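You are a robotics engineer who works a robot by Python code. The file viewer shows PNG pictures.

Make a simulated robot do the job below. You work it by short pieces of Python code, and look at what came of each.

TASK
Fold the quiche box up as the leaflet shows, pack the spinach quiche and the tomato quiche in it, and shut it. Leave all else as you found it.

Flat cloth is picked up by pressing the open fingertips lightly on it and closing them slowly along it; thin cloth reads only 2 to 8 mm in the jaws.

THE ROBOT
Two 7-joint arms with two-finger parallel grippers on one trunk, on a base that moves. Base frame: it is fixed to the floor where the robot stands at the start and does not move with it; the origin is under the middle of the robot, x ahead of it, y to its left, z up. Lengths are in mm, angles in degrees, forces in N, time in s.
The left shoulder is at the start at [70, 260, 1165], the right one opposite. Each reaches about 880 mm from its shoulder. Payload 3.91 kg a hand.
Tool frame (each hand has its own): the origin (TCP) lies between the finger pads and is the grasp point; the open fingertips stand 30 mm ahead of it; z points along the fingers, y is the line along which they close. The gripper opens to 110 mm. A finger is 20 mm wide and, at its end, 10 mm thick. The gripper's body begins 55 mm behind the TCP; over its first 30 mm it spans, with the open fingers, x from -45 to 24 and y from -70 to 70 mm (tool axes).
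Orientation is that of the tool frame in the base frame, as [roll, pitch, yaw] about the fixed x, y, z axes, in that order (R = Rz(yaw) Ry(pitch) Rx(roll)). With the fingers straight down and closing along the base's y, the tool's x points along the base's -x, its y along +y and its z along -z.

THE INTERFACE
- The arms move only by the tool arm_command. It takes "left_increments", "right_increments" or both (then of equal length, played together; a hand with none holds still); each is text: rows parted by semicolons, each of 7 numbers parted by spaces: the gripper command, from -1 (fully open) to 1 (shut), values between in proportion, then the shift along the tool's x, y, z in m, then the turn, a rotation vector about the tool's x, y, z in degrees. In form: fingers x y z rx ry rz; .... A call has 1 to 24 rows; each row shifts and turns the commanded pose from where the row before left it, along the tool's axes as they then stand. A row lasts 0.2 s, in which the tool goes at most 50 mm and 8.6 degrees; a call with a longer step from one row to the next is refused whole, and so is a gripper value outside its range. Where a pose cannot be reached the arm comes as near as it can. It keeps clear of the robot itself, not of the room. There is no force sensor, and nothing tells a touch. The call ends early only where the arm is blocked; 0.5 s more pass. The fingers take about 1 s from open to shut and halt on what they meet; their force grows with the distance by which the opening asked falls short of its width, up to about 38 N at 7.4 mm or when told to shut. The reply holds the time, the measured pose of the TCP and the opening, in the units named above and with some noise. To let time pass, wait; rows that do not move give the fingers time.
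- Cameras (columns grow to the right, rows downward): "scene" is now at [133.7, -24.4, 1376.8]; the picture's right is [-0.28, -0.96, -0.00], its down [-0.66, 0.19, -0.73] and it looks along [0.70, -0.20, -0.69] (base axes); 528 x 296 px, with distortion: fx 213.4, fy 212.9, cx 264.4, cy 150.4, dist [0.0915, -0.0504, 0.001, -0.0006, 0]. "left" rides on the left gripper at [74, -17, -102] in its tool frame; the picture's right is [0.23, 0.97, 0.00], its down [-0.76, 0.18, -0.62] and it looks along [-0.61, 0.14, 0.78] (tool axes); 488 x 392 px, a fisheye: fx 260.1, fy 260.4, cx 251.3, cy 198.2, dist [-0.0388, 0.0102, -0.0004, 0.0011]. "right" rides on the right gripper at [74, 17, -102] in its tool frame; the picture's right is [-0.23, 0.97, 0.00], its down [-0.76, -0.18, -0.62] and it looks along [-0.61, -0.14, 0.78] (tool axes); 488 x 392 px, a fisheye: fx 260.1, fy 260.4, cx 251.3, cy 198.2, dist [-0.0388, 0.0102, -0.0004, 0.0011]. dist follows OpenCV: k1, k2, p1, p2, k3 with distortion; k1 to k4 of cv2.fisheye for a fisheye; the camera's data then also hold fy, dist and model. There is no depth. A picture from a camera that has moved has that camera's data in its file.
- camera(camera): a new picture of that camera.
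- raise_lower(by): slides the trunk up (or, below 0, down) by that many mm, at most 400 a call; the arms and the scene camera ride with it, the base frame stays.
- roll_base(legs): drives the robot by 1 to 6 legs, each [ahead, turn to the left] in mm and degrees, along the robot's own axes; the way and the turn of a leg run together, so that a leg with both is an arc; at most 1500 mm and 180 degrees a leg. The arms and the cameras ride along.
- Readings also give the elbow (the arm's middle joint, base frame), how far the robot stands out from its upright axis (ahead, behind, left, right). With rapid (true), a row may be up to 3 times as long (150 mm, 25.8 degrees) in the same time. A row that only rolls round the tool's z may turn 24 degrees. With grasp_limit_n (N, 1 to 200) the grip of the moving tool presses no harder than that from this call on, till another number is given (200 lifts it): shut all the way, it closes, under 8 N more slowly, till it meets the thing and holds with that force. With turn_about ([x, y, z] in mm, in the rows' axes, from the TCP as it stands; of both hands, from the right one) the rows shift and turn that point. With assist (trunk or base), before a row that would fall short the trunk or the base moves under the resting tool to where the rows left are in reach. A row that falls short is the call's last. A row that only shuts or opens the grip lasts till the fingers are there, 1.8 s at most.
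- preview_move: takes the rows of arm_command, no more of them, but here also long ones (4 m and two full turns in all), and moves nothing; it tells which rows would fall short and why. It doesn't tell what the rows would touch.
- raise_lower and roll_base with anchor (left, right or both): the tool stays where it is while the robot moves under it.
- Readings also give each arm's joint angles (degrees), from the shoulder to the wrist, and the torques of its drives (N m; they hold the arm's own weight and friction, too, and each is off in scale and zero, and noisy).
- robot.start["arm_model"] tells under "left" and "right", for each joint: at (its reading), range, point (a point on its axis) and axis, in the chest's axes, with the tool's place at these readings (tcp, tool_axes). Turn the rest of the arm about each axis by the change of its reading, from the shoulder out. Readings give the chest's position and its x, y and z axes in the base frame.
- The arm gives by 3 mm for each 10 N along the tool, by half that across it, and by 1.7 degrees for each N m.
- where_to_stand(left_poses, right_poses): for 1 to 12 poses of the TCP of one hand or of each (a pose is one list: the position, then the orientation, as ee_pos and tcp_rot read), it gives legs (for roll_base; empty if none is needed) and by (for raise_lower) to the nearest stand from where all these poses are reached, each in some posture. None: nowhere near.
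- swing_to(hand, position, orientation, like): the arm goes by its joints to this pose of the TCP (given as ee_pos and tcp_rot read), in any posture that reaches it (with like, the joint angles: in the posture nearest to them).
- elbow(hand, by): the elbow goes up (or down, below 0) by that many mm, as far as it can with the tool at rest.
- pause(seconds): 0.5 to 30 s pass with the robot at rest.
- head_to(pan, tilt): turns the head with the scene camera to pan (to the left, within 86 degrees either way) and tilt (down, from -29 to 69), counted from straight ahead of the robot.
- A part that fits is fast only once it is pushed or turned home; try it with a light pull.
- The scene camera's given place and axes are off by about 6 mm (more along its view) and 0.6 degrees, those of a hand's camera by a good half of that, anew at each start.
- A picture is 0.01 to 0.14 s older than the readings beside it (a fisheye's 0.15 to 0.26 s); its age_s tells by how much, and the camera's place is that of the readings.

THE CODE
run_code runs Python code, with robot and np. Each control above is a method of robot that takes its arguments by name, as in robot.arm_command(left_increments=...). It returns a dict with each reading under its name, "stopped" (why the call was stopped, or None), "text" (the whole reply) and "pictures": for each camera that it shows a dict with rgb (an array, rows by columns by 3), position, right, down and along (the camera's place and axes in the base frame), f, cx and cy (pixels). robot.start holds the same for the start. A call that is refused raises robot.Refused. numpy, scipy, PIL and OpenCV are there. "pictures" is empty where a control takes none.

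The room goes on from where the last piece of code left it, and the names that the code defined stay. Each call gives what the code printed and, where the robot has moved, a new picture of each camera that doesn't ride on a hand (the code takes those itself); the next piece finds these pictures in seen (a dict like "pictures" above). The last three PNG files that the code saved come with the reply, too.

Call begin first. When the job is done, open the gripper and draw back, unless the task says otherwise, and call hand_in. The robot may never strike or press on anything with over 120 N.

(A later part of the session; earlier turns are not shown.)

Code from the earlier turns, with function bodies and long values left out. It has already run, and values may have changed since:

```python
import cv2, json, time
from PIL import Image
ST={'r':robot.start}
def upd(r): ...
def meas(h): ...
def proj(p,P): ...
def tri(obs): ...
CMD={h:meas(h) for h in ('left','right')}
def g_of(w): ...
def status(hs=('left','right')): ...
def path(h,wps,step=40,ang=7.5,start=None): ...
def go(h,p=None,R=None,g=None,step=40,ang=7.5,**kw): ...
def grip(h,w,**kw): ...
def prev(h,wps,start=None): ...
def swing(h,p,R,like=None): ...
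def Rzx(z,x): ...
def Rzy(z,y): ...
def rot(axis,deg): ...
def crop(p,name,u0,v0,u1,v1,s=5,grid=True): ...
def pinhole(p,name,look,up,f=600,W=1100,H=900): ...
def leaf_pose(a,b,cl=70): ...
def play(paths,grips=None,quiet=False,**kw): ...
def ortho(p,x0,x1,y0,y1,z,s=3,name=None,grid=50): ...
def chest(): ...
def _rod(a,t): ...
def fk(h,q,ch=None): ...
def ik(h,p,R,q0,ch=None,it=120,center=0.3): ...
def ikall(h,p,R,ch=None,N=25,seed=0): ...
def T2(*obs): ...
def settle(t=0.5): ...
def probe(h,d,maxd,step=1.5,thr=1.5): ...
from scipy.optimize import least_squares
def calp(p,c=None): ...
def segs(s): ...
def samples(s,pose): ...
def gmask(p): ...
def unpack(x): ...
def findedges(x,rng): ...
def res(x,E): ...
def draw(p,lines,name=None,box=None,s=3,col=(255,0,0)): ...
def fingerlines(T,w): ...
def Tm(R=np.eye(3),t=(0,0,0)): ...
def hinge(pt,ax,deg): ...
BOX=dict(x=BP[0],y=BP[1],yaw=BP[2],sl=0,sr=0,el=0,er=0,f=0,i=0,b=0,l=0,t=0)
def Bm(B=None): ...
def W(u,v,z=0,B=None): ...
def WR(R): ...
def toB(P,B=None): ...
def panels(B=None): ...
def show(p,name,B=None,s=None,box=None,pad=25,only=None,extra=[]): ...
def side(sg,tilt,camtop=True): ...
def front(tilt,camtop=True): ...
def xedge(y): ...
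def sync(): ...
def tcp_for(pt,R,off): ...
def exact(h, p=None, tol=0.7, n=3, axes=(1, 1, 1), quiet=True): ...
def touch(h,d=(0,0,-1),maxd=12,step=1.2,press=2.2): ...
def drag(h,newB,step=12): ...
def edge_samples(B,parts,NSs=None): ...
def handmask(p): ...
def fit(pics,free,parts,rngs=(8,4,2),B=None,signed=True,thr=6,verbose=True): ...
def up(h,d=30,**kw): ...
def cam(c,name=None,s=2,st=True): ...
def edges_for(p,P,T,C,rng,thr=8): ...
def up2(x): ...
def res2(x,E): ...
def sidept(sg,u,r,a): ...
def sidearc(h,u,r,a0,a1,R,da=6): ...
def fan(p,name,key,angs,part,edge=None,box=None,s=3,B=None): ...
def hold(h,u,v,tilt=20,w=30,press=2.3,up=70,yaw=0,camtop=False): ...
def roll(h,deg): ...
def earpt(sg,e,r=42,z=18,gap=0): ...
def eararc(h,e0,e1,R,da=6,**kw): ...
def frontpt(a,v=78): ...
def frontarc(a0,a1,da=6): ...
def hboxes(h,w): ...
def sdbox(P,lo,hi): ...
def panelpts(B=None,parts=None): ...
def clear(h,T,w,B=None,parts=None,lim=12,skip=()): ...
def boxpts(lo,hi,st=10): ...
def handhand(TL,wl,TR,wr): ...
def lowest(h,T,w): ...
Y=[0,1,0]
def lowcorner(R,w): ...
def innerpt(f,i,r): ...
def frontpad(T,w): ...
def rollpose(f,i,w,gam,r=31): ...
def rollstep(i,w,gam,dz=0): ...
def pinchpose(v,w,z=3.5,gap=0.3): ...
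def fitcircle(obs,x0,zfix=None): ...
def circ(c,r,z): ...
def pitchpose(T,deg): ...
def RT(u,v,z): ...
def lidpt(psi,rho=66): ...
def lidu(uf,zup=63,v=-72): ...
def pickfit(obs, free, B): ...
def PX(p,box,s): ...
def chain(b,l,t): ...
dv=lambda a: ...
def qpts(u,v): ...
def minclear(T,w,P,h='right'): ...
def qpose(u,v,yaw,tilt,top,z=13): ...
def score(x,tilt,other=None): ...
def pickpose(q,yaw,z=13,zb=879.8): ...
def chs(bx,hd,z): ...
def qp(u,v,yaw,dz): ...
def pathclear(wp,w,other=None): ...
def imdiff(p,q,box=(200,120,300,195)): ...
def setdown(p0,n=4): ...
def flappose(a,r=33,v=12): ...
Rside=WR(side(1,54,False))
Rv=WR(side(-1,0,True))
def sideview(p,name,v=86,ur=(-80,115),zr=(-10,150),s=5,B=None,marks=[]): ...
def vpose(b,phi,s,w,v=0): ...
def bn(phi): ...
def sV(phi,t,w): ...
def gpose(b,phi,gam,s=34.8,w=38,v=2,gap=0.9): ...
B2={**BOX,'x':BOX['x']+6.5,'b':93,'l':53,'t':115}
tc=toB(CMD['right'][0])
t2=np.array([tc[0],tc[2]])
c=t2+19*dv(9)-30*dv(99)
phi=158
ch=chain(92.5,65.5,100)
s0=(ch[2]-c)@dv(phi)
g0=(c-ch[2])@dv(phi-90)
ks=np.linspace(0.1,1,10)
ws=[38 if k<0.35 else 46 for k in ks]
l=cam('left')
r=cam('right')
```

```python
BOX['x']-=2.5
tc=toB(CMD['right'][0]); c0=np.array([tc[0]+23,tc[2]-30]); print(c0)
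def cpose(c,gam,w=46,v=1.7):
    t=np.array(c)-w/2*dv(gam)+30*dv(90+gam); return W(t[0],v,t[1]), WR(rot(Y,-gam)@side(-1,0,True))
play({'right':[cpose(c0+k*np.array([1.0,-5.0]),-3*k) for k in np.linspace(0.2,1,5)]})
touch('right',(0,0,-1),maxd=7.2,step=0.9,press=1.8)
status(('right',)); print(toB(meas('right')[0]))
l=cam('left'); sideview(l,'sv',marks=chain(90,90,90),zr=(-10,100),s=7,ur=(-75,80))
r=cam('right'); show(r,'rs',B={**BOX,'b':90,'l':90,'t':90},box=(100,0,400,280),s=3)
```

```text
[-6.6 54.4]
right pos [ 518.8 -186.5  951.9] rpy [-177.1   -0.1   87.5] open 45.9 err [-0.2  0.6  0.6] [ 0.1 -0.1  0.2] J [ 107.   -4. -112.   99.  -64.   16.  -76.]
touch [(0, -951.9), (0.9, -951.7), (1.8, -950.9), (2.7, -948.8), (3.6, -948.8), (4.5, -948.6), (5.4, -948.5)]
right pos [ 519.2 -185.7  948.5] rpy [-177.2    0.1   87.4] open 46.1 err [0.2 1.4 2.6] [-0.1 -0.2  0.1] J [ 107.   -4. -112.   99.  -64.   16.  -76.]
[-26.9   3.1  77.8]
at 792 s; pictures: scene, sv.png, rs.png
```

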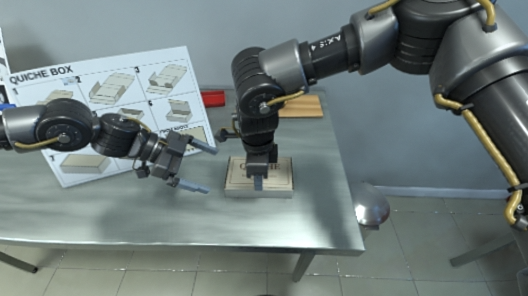

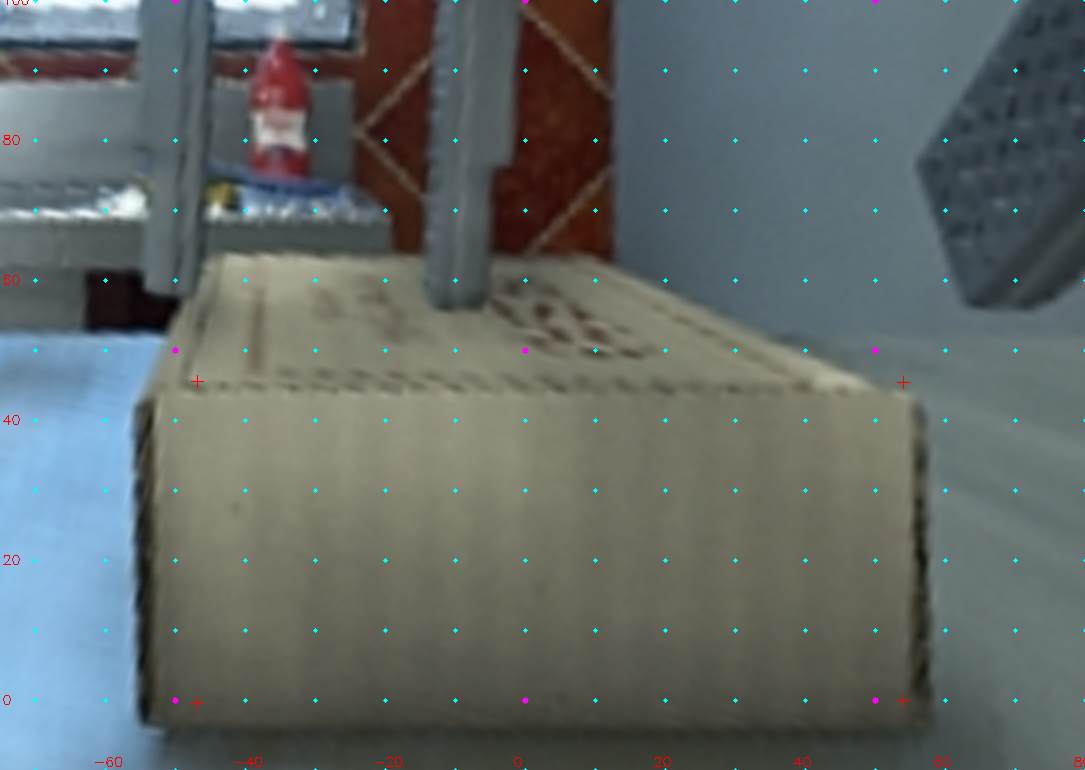

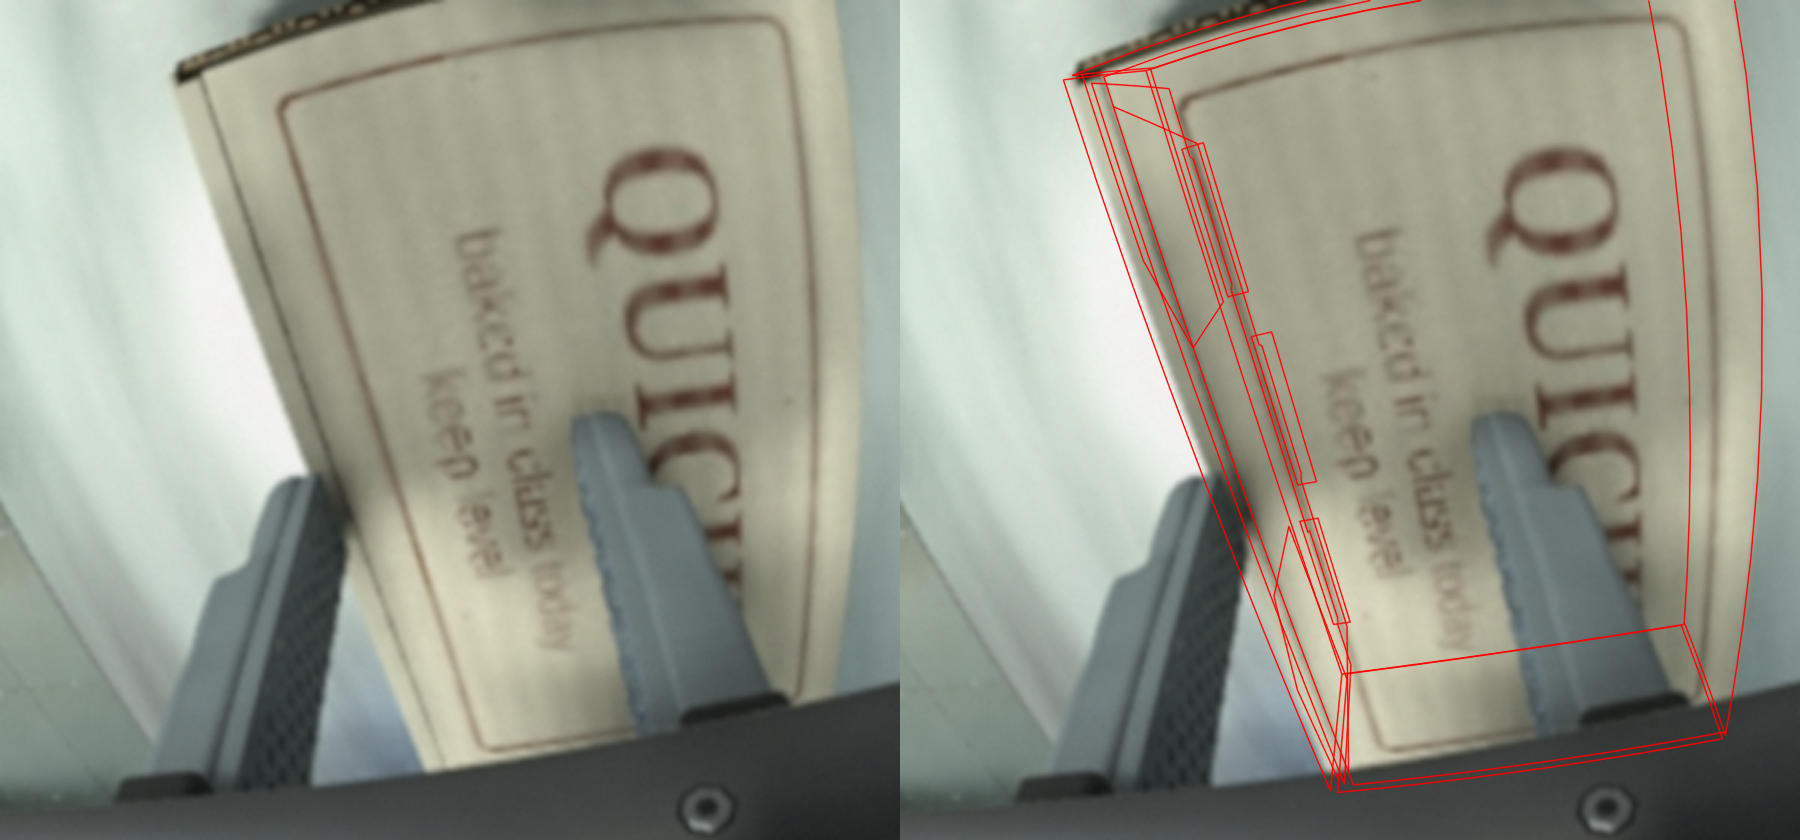

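```python
for i in range(2):
    go('right',CMD['right'][0]+[0,0,-0.9],quiet=True); print(toB(meas('right')[0]), ST['r']['right_joint torques'])
upd(robot.pause(seconds=1))
p,R=CMD['right']
play({'right':[(p+[0,0,d],R) for d in np.arange(1.5,16,1.5)]})
upd(robot.pause(seconds=1))
l=cam('left'); sideview(l,'sv',marks=chain(90,90,90),zr=(-10,100),s=7,ur=(-75,80))
r=cam('right','r',2)
```

```text
[-27.4   2.   77.5] [15.06, 1.02, 3.47, -1.01, 0.12, 0.11, 0.11]
[-27.6   2.   77.1] [14.93, 1.24, 3.89, -0.42, 0.04, 0.39, 0.2]
right pos [ 519.2 -188.4  959.2] rpy [-177.     0.    87.4] open 46.2 err [ 0.2 -1.3  0.1] [-0.  -0.   0.1] J [ 108.   -4. -111.   99.  -65.   17.  -75.]
at 798 s; pictures: scene, sv.png, r.png
```

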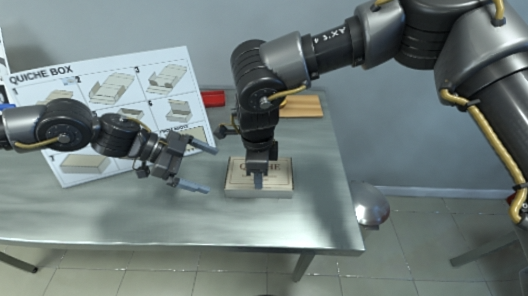

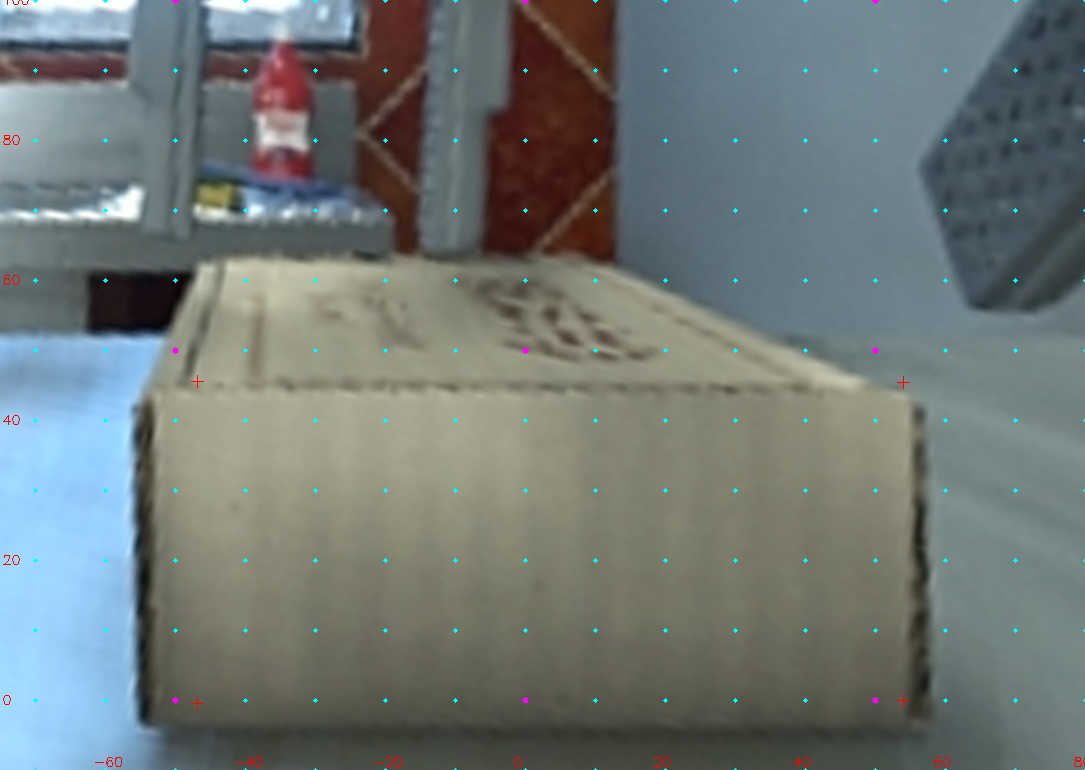

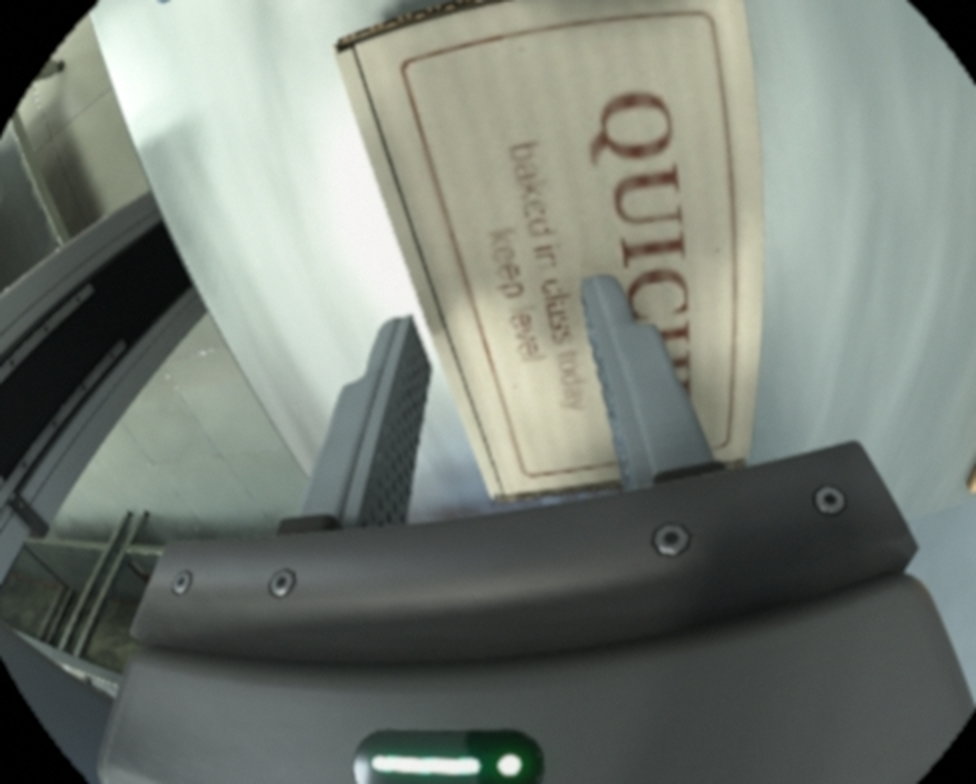

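```python
l0=l
go('right',W(-5,-20,170),Rv,g=-1)
upd(robot.pause(seconds=20))
l=cam('left'); sideview(l,'sv',marks=chain(90,90,90),zr=(-10,100),s=7,ur=(-75,80))
r=cam('right','r',2)
s=cam('scene','s',3)
```

```text
right pos [ 540.5 -209.6 1040.5] rpy [-179.9   -0.3   87.6] open 110.2 err [ 0.5  0.2 -0.2] [ 0.3  0.1 -0.2] J [ 118.    0. -108.  100.  -67.   24.  -79.]
at 821 s; pictures: scene, sv.png, r.png, s.png
```

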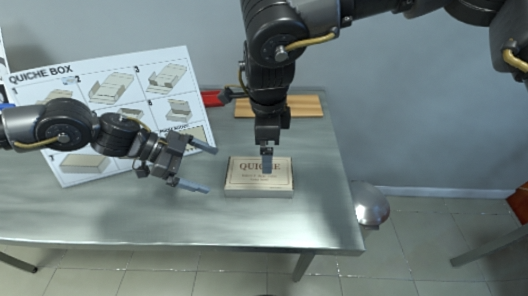

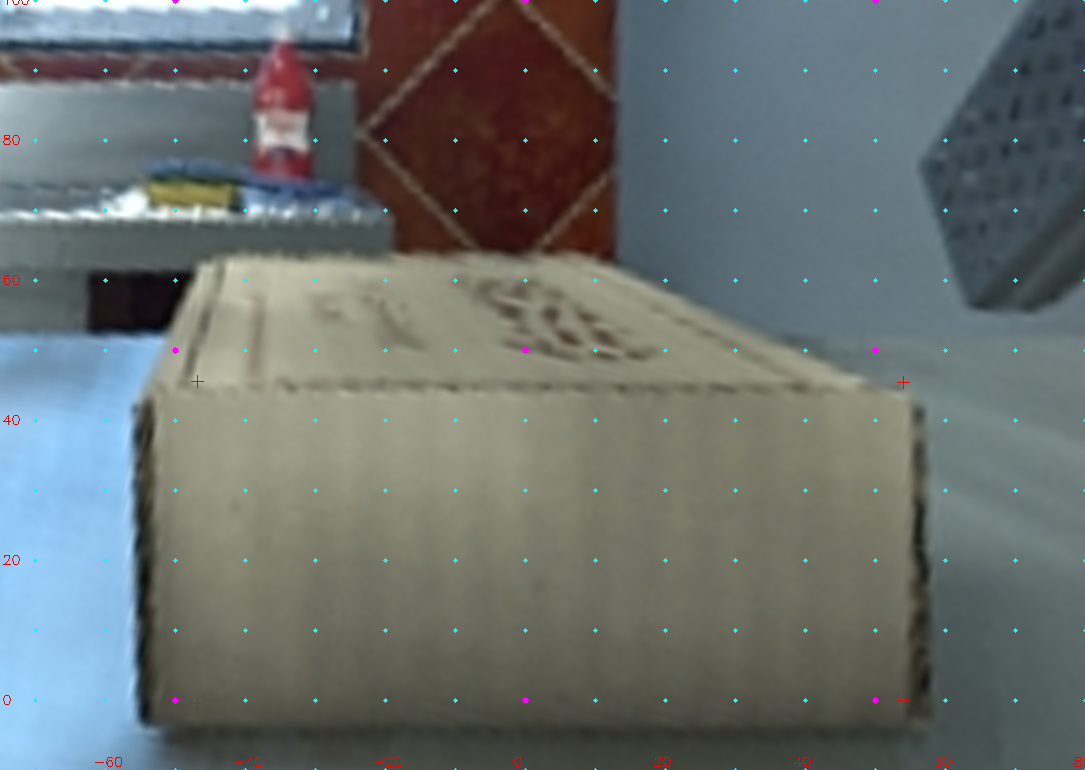

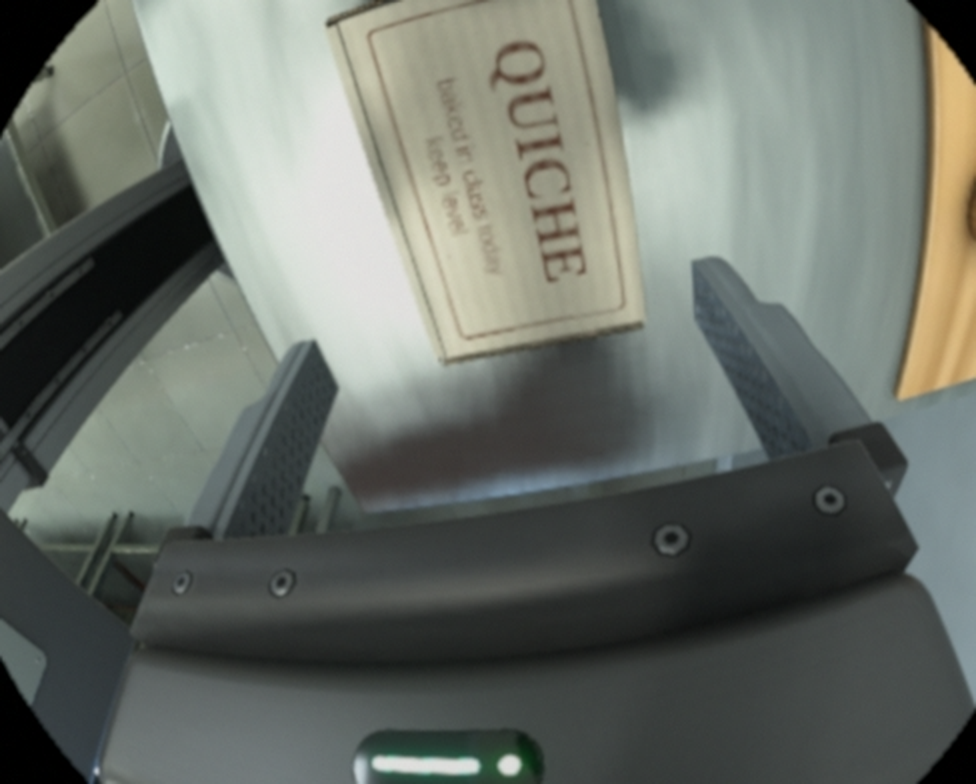

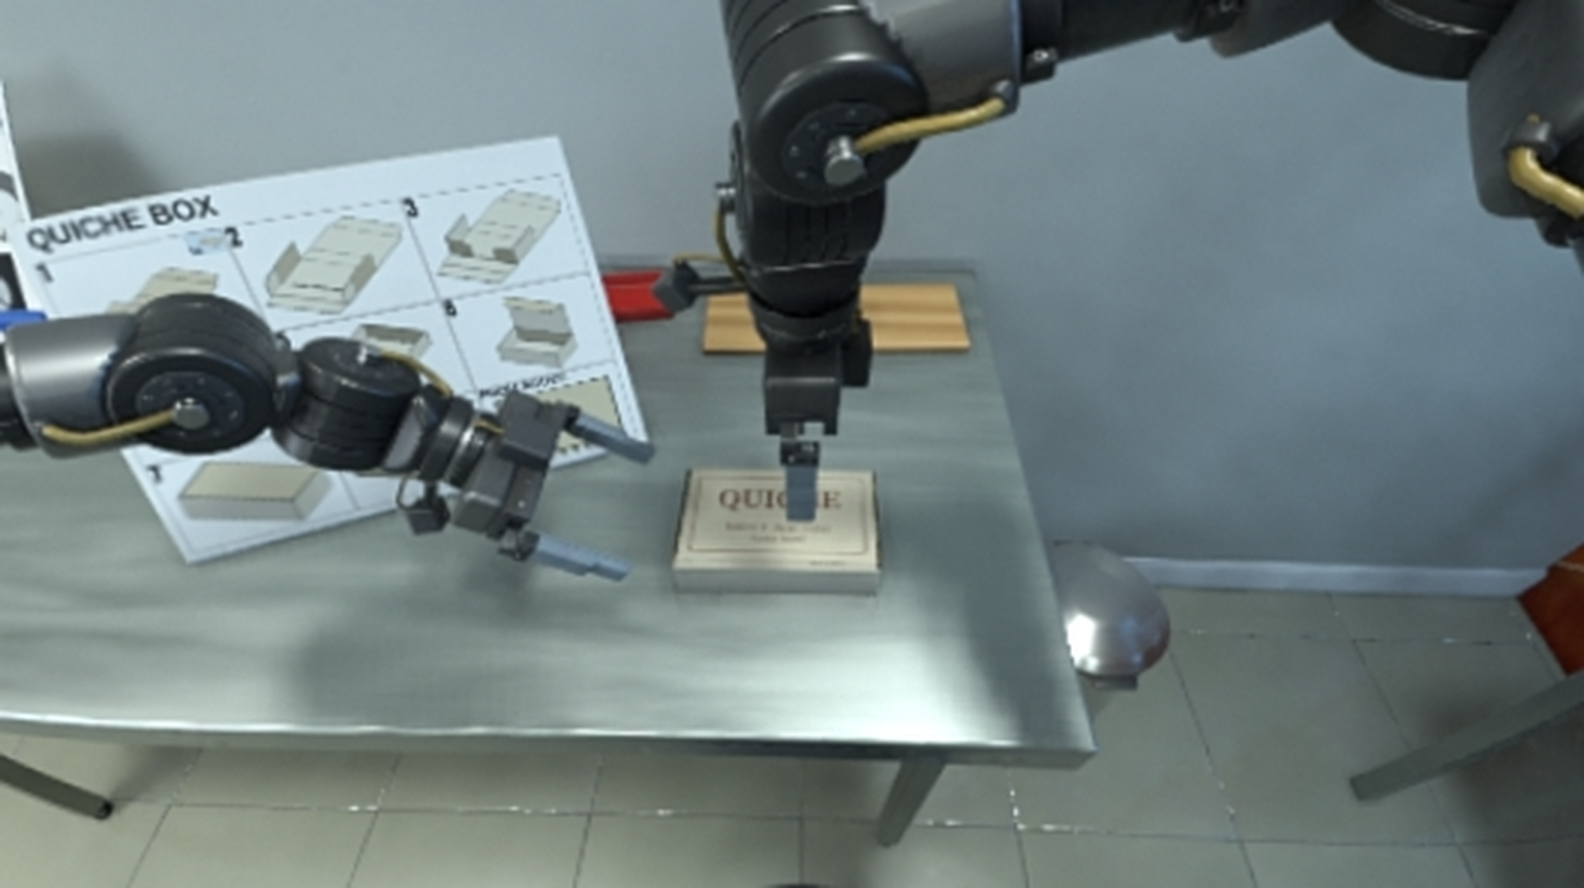

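```python
go('left',W(-25,170,170),Rside)
go('left',W(-110,230,220),WR(side(1,35,False)))
go('right',W(-25,25,165),Rv)
r=cam('right'); B3={**BOX,'b':90,'l':90,'t':90}
print(show(r,'rs',B=B3,only=['sl','sr','f','l','b'],s=4,pad=15))
def topview(p,name,z=46,s=5):
    us=np.arange(75,-75,-1/s); vs=np.arange(110,-110,-1/s); V,U=np.meshgrid(vs,us)
    P=(np.stack([U.ravel(),V.ravel(),np.full(U.size,z),np.ones(U.size)],1)@Bm(None).T)[:,:3]
    uv=proj(p,P).astype(np.float32).reshape(U.shape+(2,))
    im=cv2.remap(np.ascontiguousarray(p['rgb']),uv[...,0],uv[...,1],cv2.INTER_CUBIC)
    for u in (-54.25,54.75):
        for v in (-90.25,90.25): cv2.drawMarker(im,(int((110-v)*s),int((75-u)*s)),(255,0,0),cv2.MARKER_CROSS,14,1)
    Image.fromarray(im).save(name+'.png')
topview(r,'tv')
l=cam('left','l',2)
```

```text
left pos [ 528.9  -18.2 1041.8] rpy [179.5  54.1  87.4] open 109.8 err [-0.   0.9  1. ] [-0.1 -0.3  0. ] J [ 100.   60. -104.  121.  -32.   26.   71.]
left pos [ 447.    43.9 1090.9] rpy [179.6  35.3  87.3] open 109.8 err [ 0.1 -0.9  0.2] [-0.3 -0.3  0.2] J [ 119.   67. -100.  137.  -56.   29.   82.]
right pos [ 522.  -163.5 1035.2] rpy [-179.9    0.    87.8] open 110.2 err [-0.1  0.5 -0.5] [ 0.   0.1 -0. ] J [ 117.   -6. -106.   97.  -67.   24.  -75.]
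((182, 10, 358, 229), 4)
at 825 s; pictures: scene, rs.png, tv.png, l.png
```

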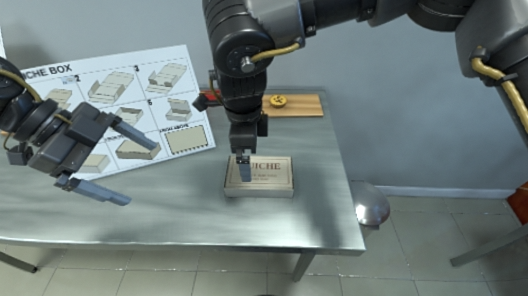

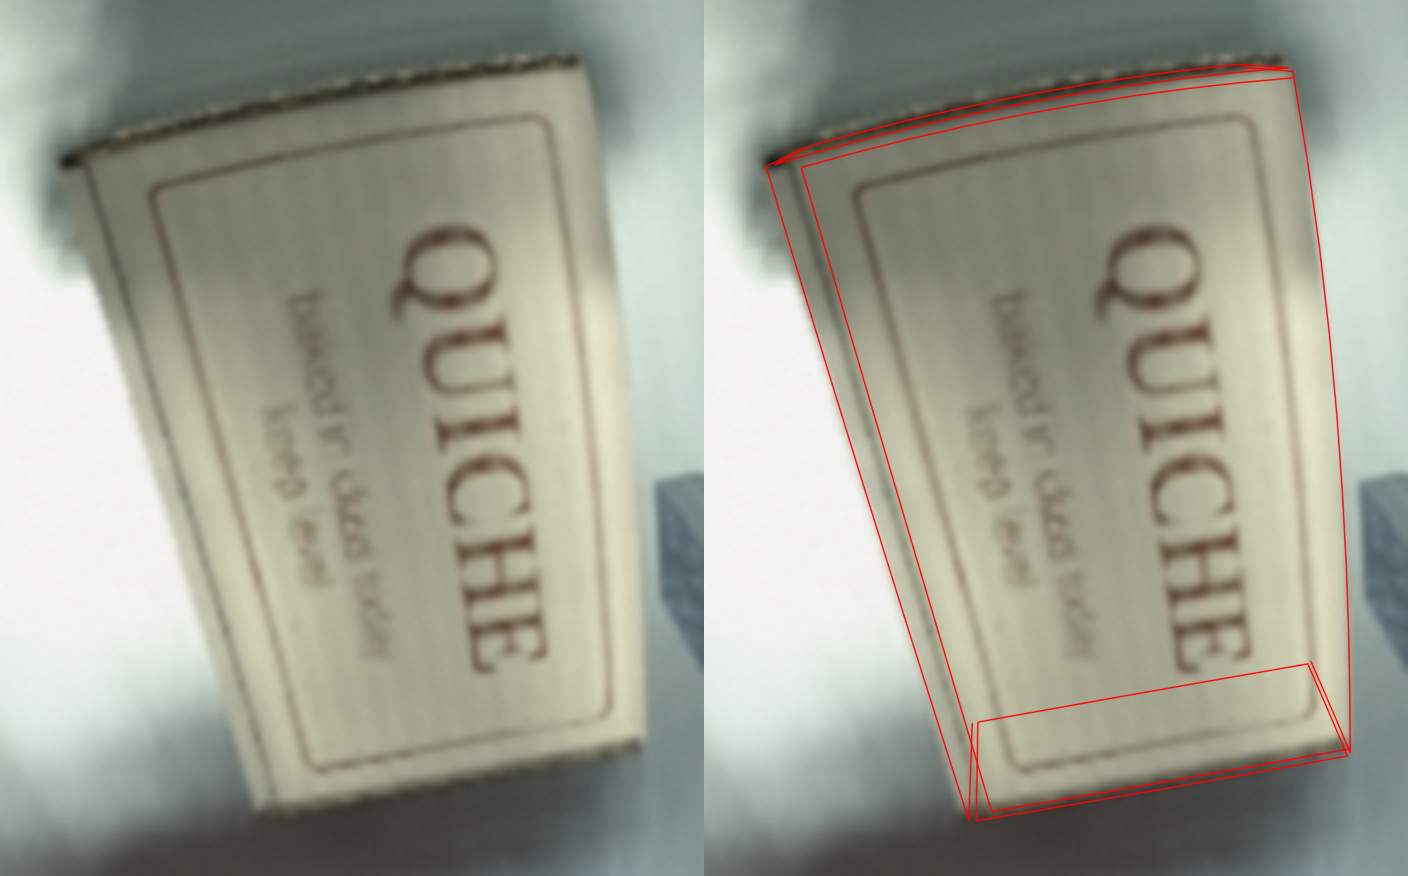

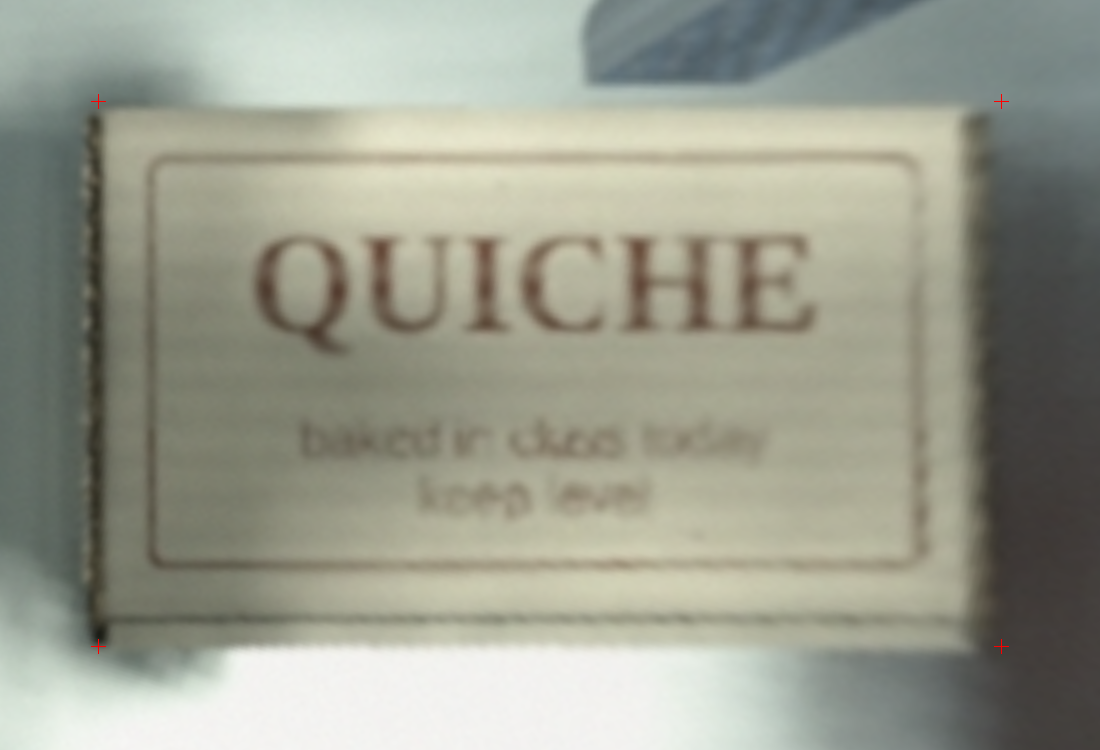

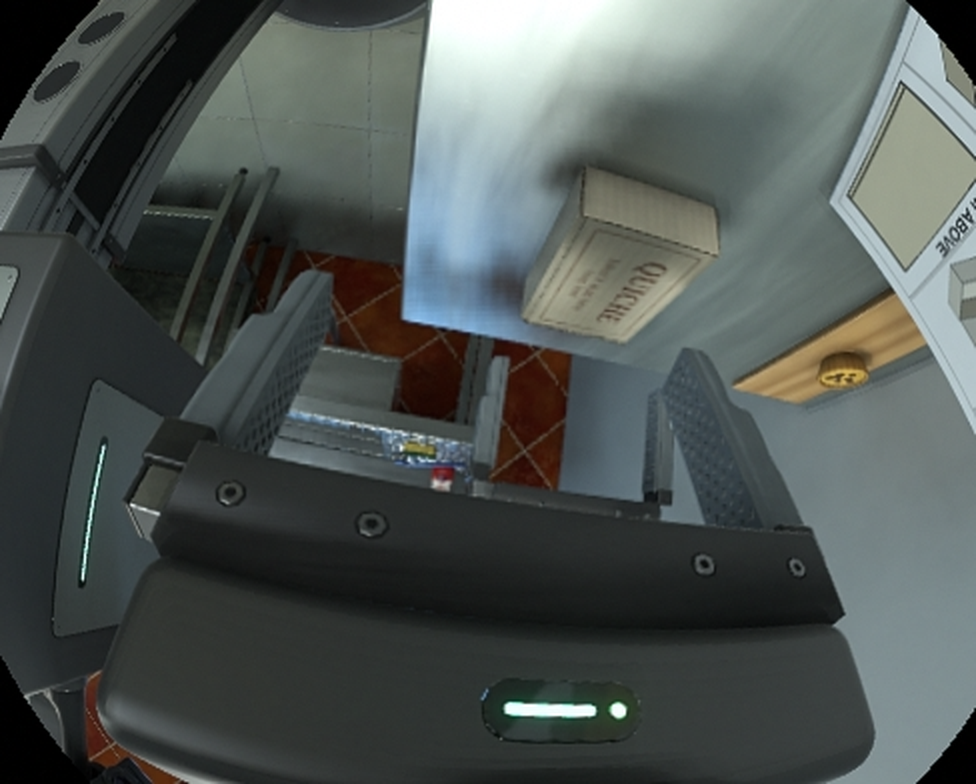

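```python
go('right',W(-40,-120,230),WR(side(-1,20,True)))
go('right',W(-90,-230,240),WR(side(-1,40,True)))
upd(robot.pause(seconds=10))
s=cam('scene','s',3)
p0=robot.start['pictures']['scene']
Image.fromarray(cv2.resize(p0['rgb'],None,fx=3,fy=3,interpolation=cv2.INTER_CUBIC)).save('start.png')
status()
```

```text
right pos [ 497.6 -309.9 1099.4] rpy [-179.9  -19.9   87.5] open 110.2 err [-2.7 -1.8 -1.3] [-0.1  0.1  0.2] J [119.  32. -99. 125. -60.  21. -77.]
right pos [ 444.5 -418.6 1109.6] rpy [179.8 -39.8  87.5] open 110.2 err [-0.7 -3.  -1.2] [-0.2 -0.1  0.1] J [116.  66. -97. 138. -51.  26. -90.]
left pos [ 447.2   42.8 1091.1] rpy [179.6  35.3  87.3] open 109.8 err [ 0.3 -2.   0.3] [-0.3 -0.3  0.2] J [ 118.   67. -100.  137.  -56.   29.   82.]
right pos [ 444.3 -418.7 1109.8] rpy [-179.9  -40.1   87.2] open 110.2 err [-0.9 -3.1 -1. ] [ 0.1  0.1 -0. ] J [116.  66. -97. 138. -51.  26. -90.]
at 839 s; pictures: scene, s.png, start.png
```

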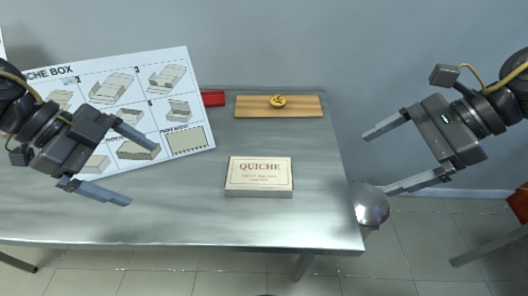

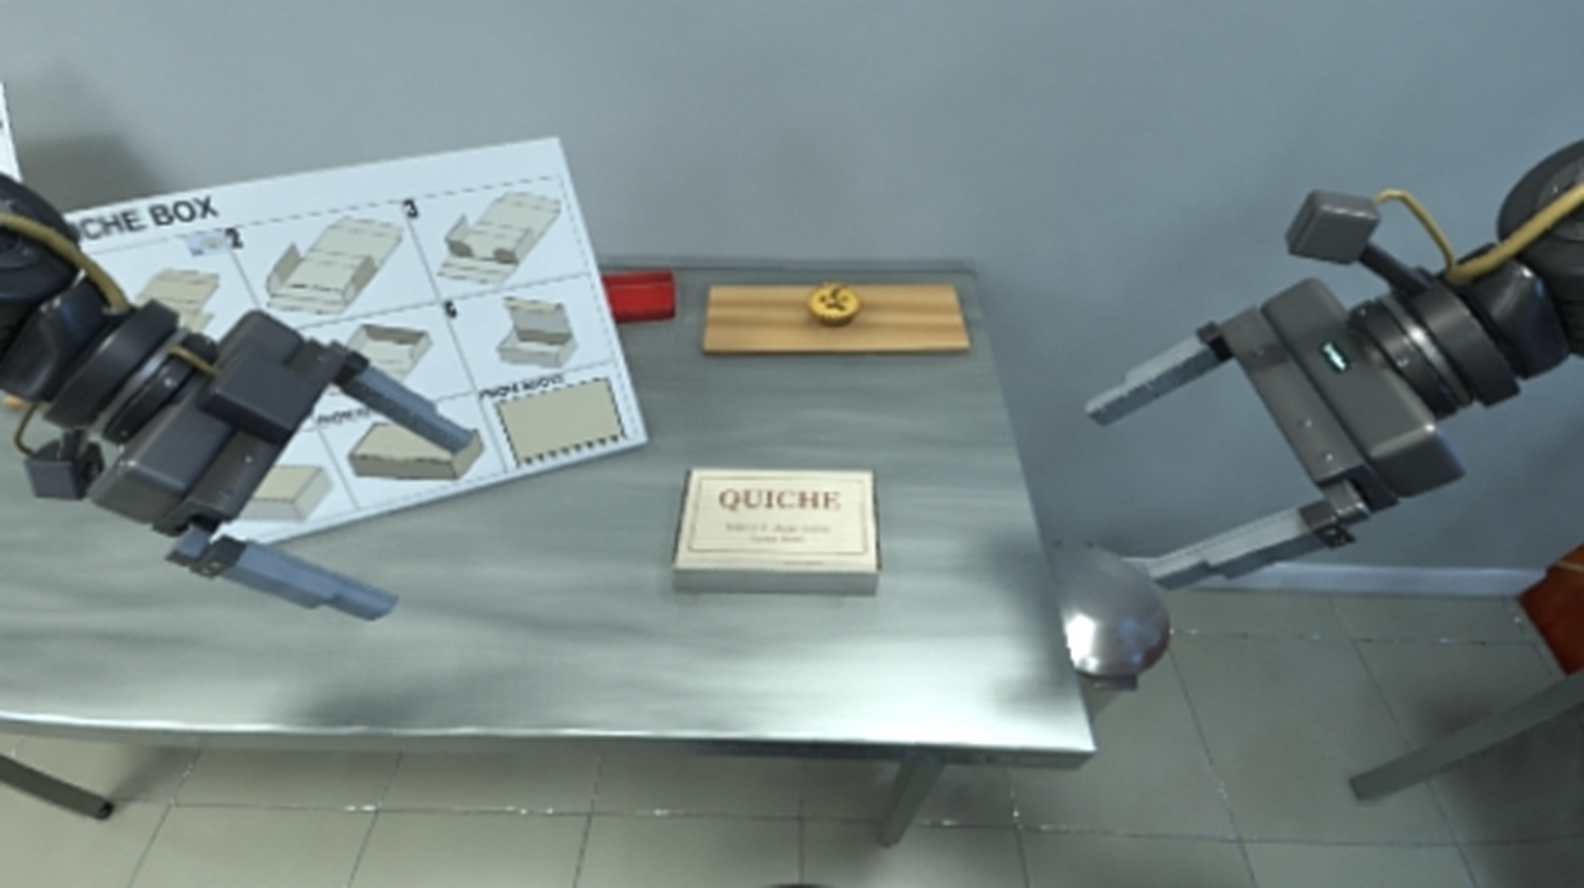

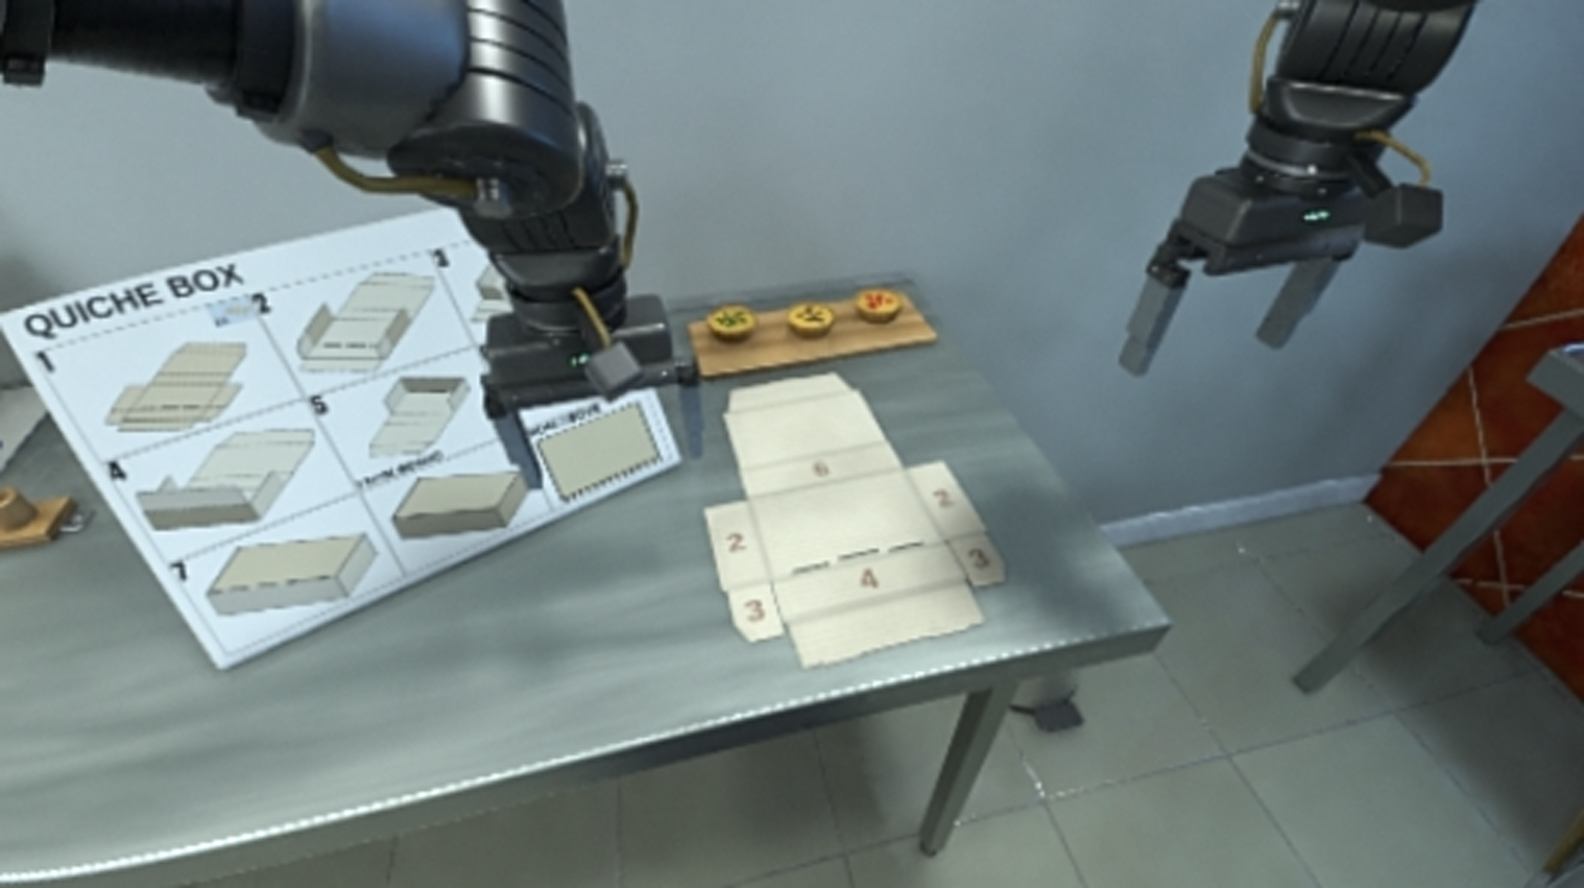

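```python
pp=dict(p0); pp['cam']='scene'
for k in ('fy','dist','model'):
    if k not in pp and k in s['raw']: pp[k]=s['raw'][k]
try: pp=calp(pp)
except Exception as e: print('uncal',e)
def onz(p,u,v,z):
    uv=np.array([(u+.5)/3-.5,(v+.5)/3-.5])
    return least_squares(lambda x:proj(p,np.array([[x[0],x[1],z]]))[0]-uv,[650,-100]).x
for n,a,b,z in [('mushroom',(811,318),(833,301),905),('board FL',(699,372),(705,349),882),('board FR',(936,336),(968,347),882),('leaflet BR',(680,462),(648,442),872)]:
    A,Bq=onz(pp,*a,z),onz(s,*b,z); print(n,A.round(),Bq.round(),np.linalg.norm(A-Bq).round())
```

```text
mushroom [ 874. -259.] [ 880. -258.] 5.0
board FL [824. -93.] [817. -99.] 9.0
board FR [ 818. -423.] [ 815. -421.] 3.0
leaflet BR [675. -44.] [675. -45.] 1.0
at 839 s; pictures: none, as the robot has not moved
```

Request:
hand_in()

```text
Handed in.
```

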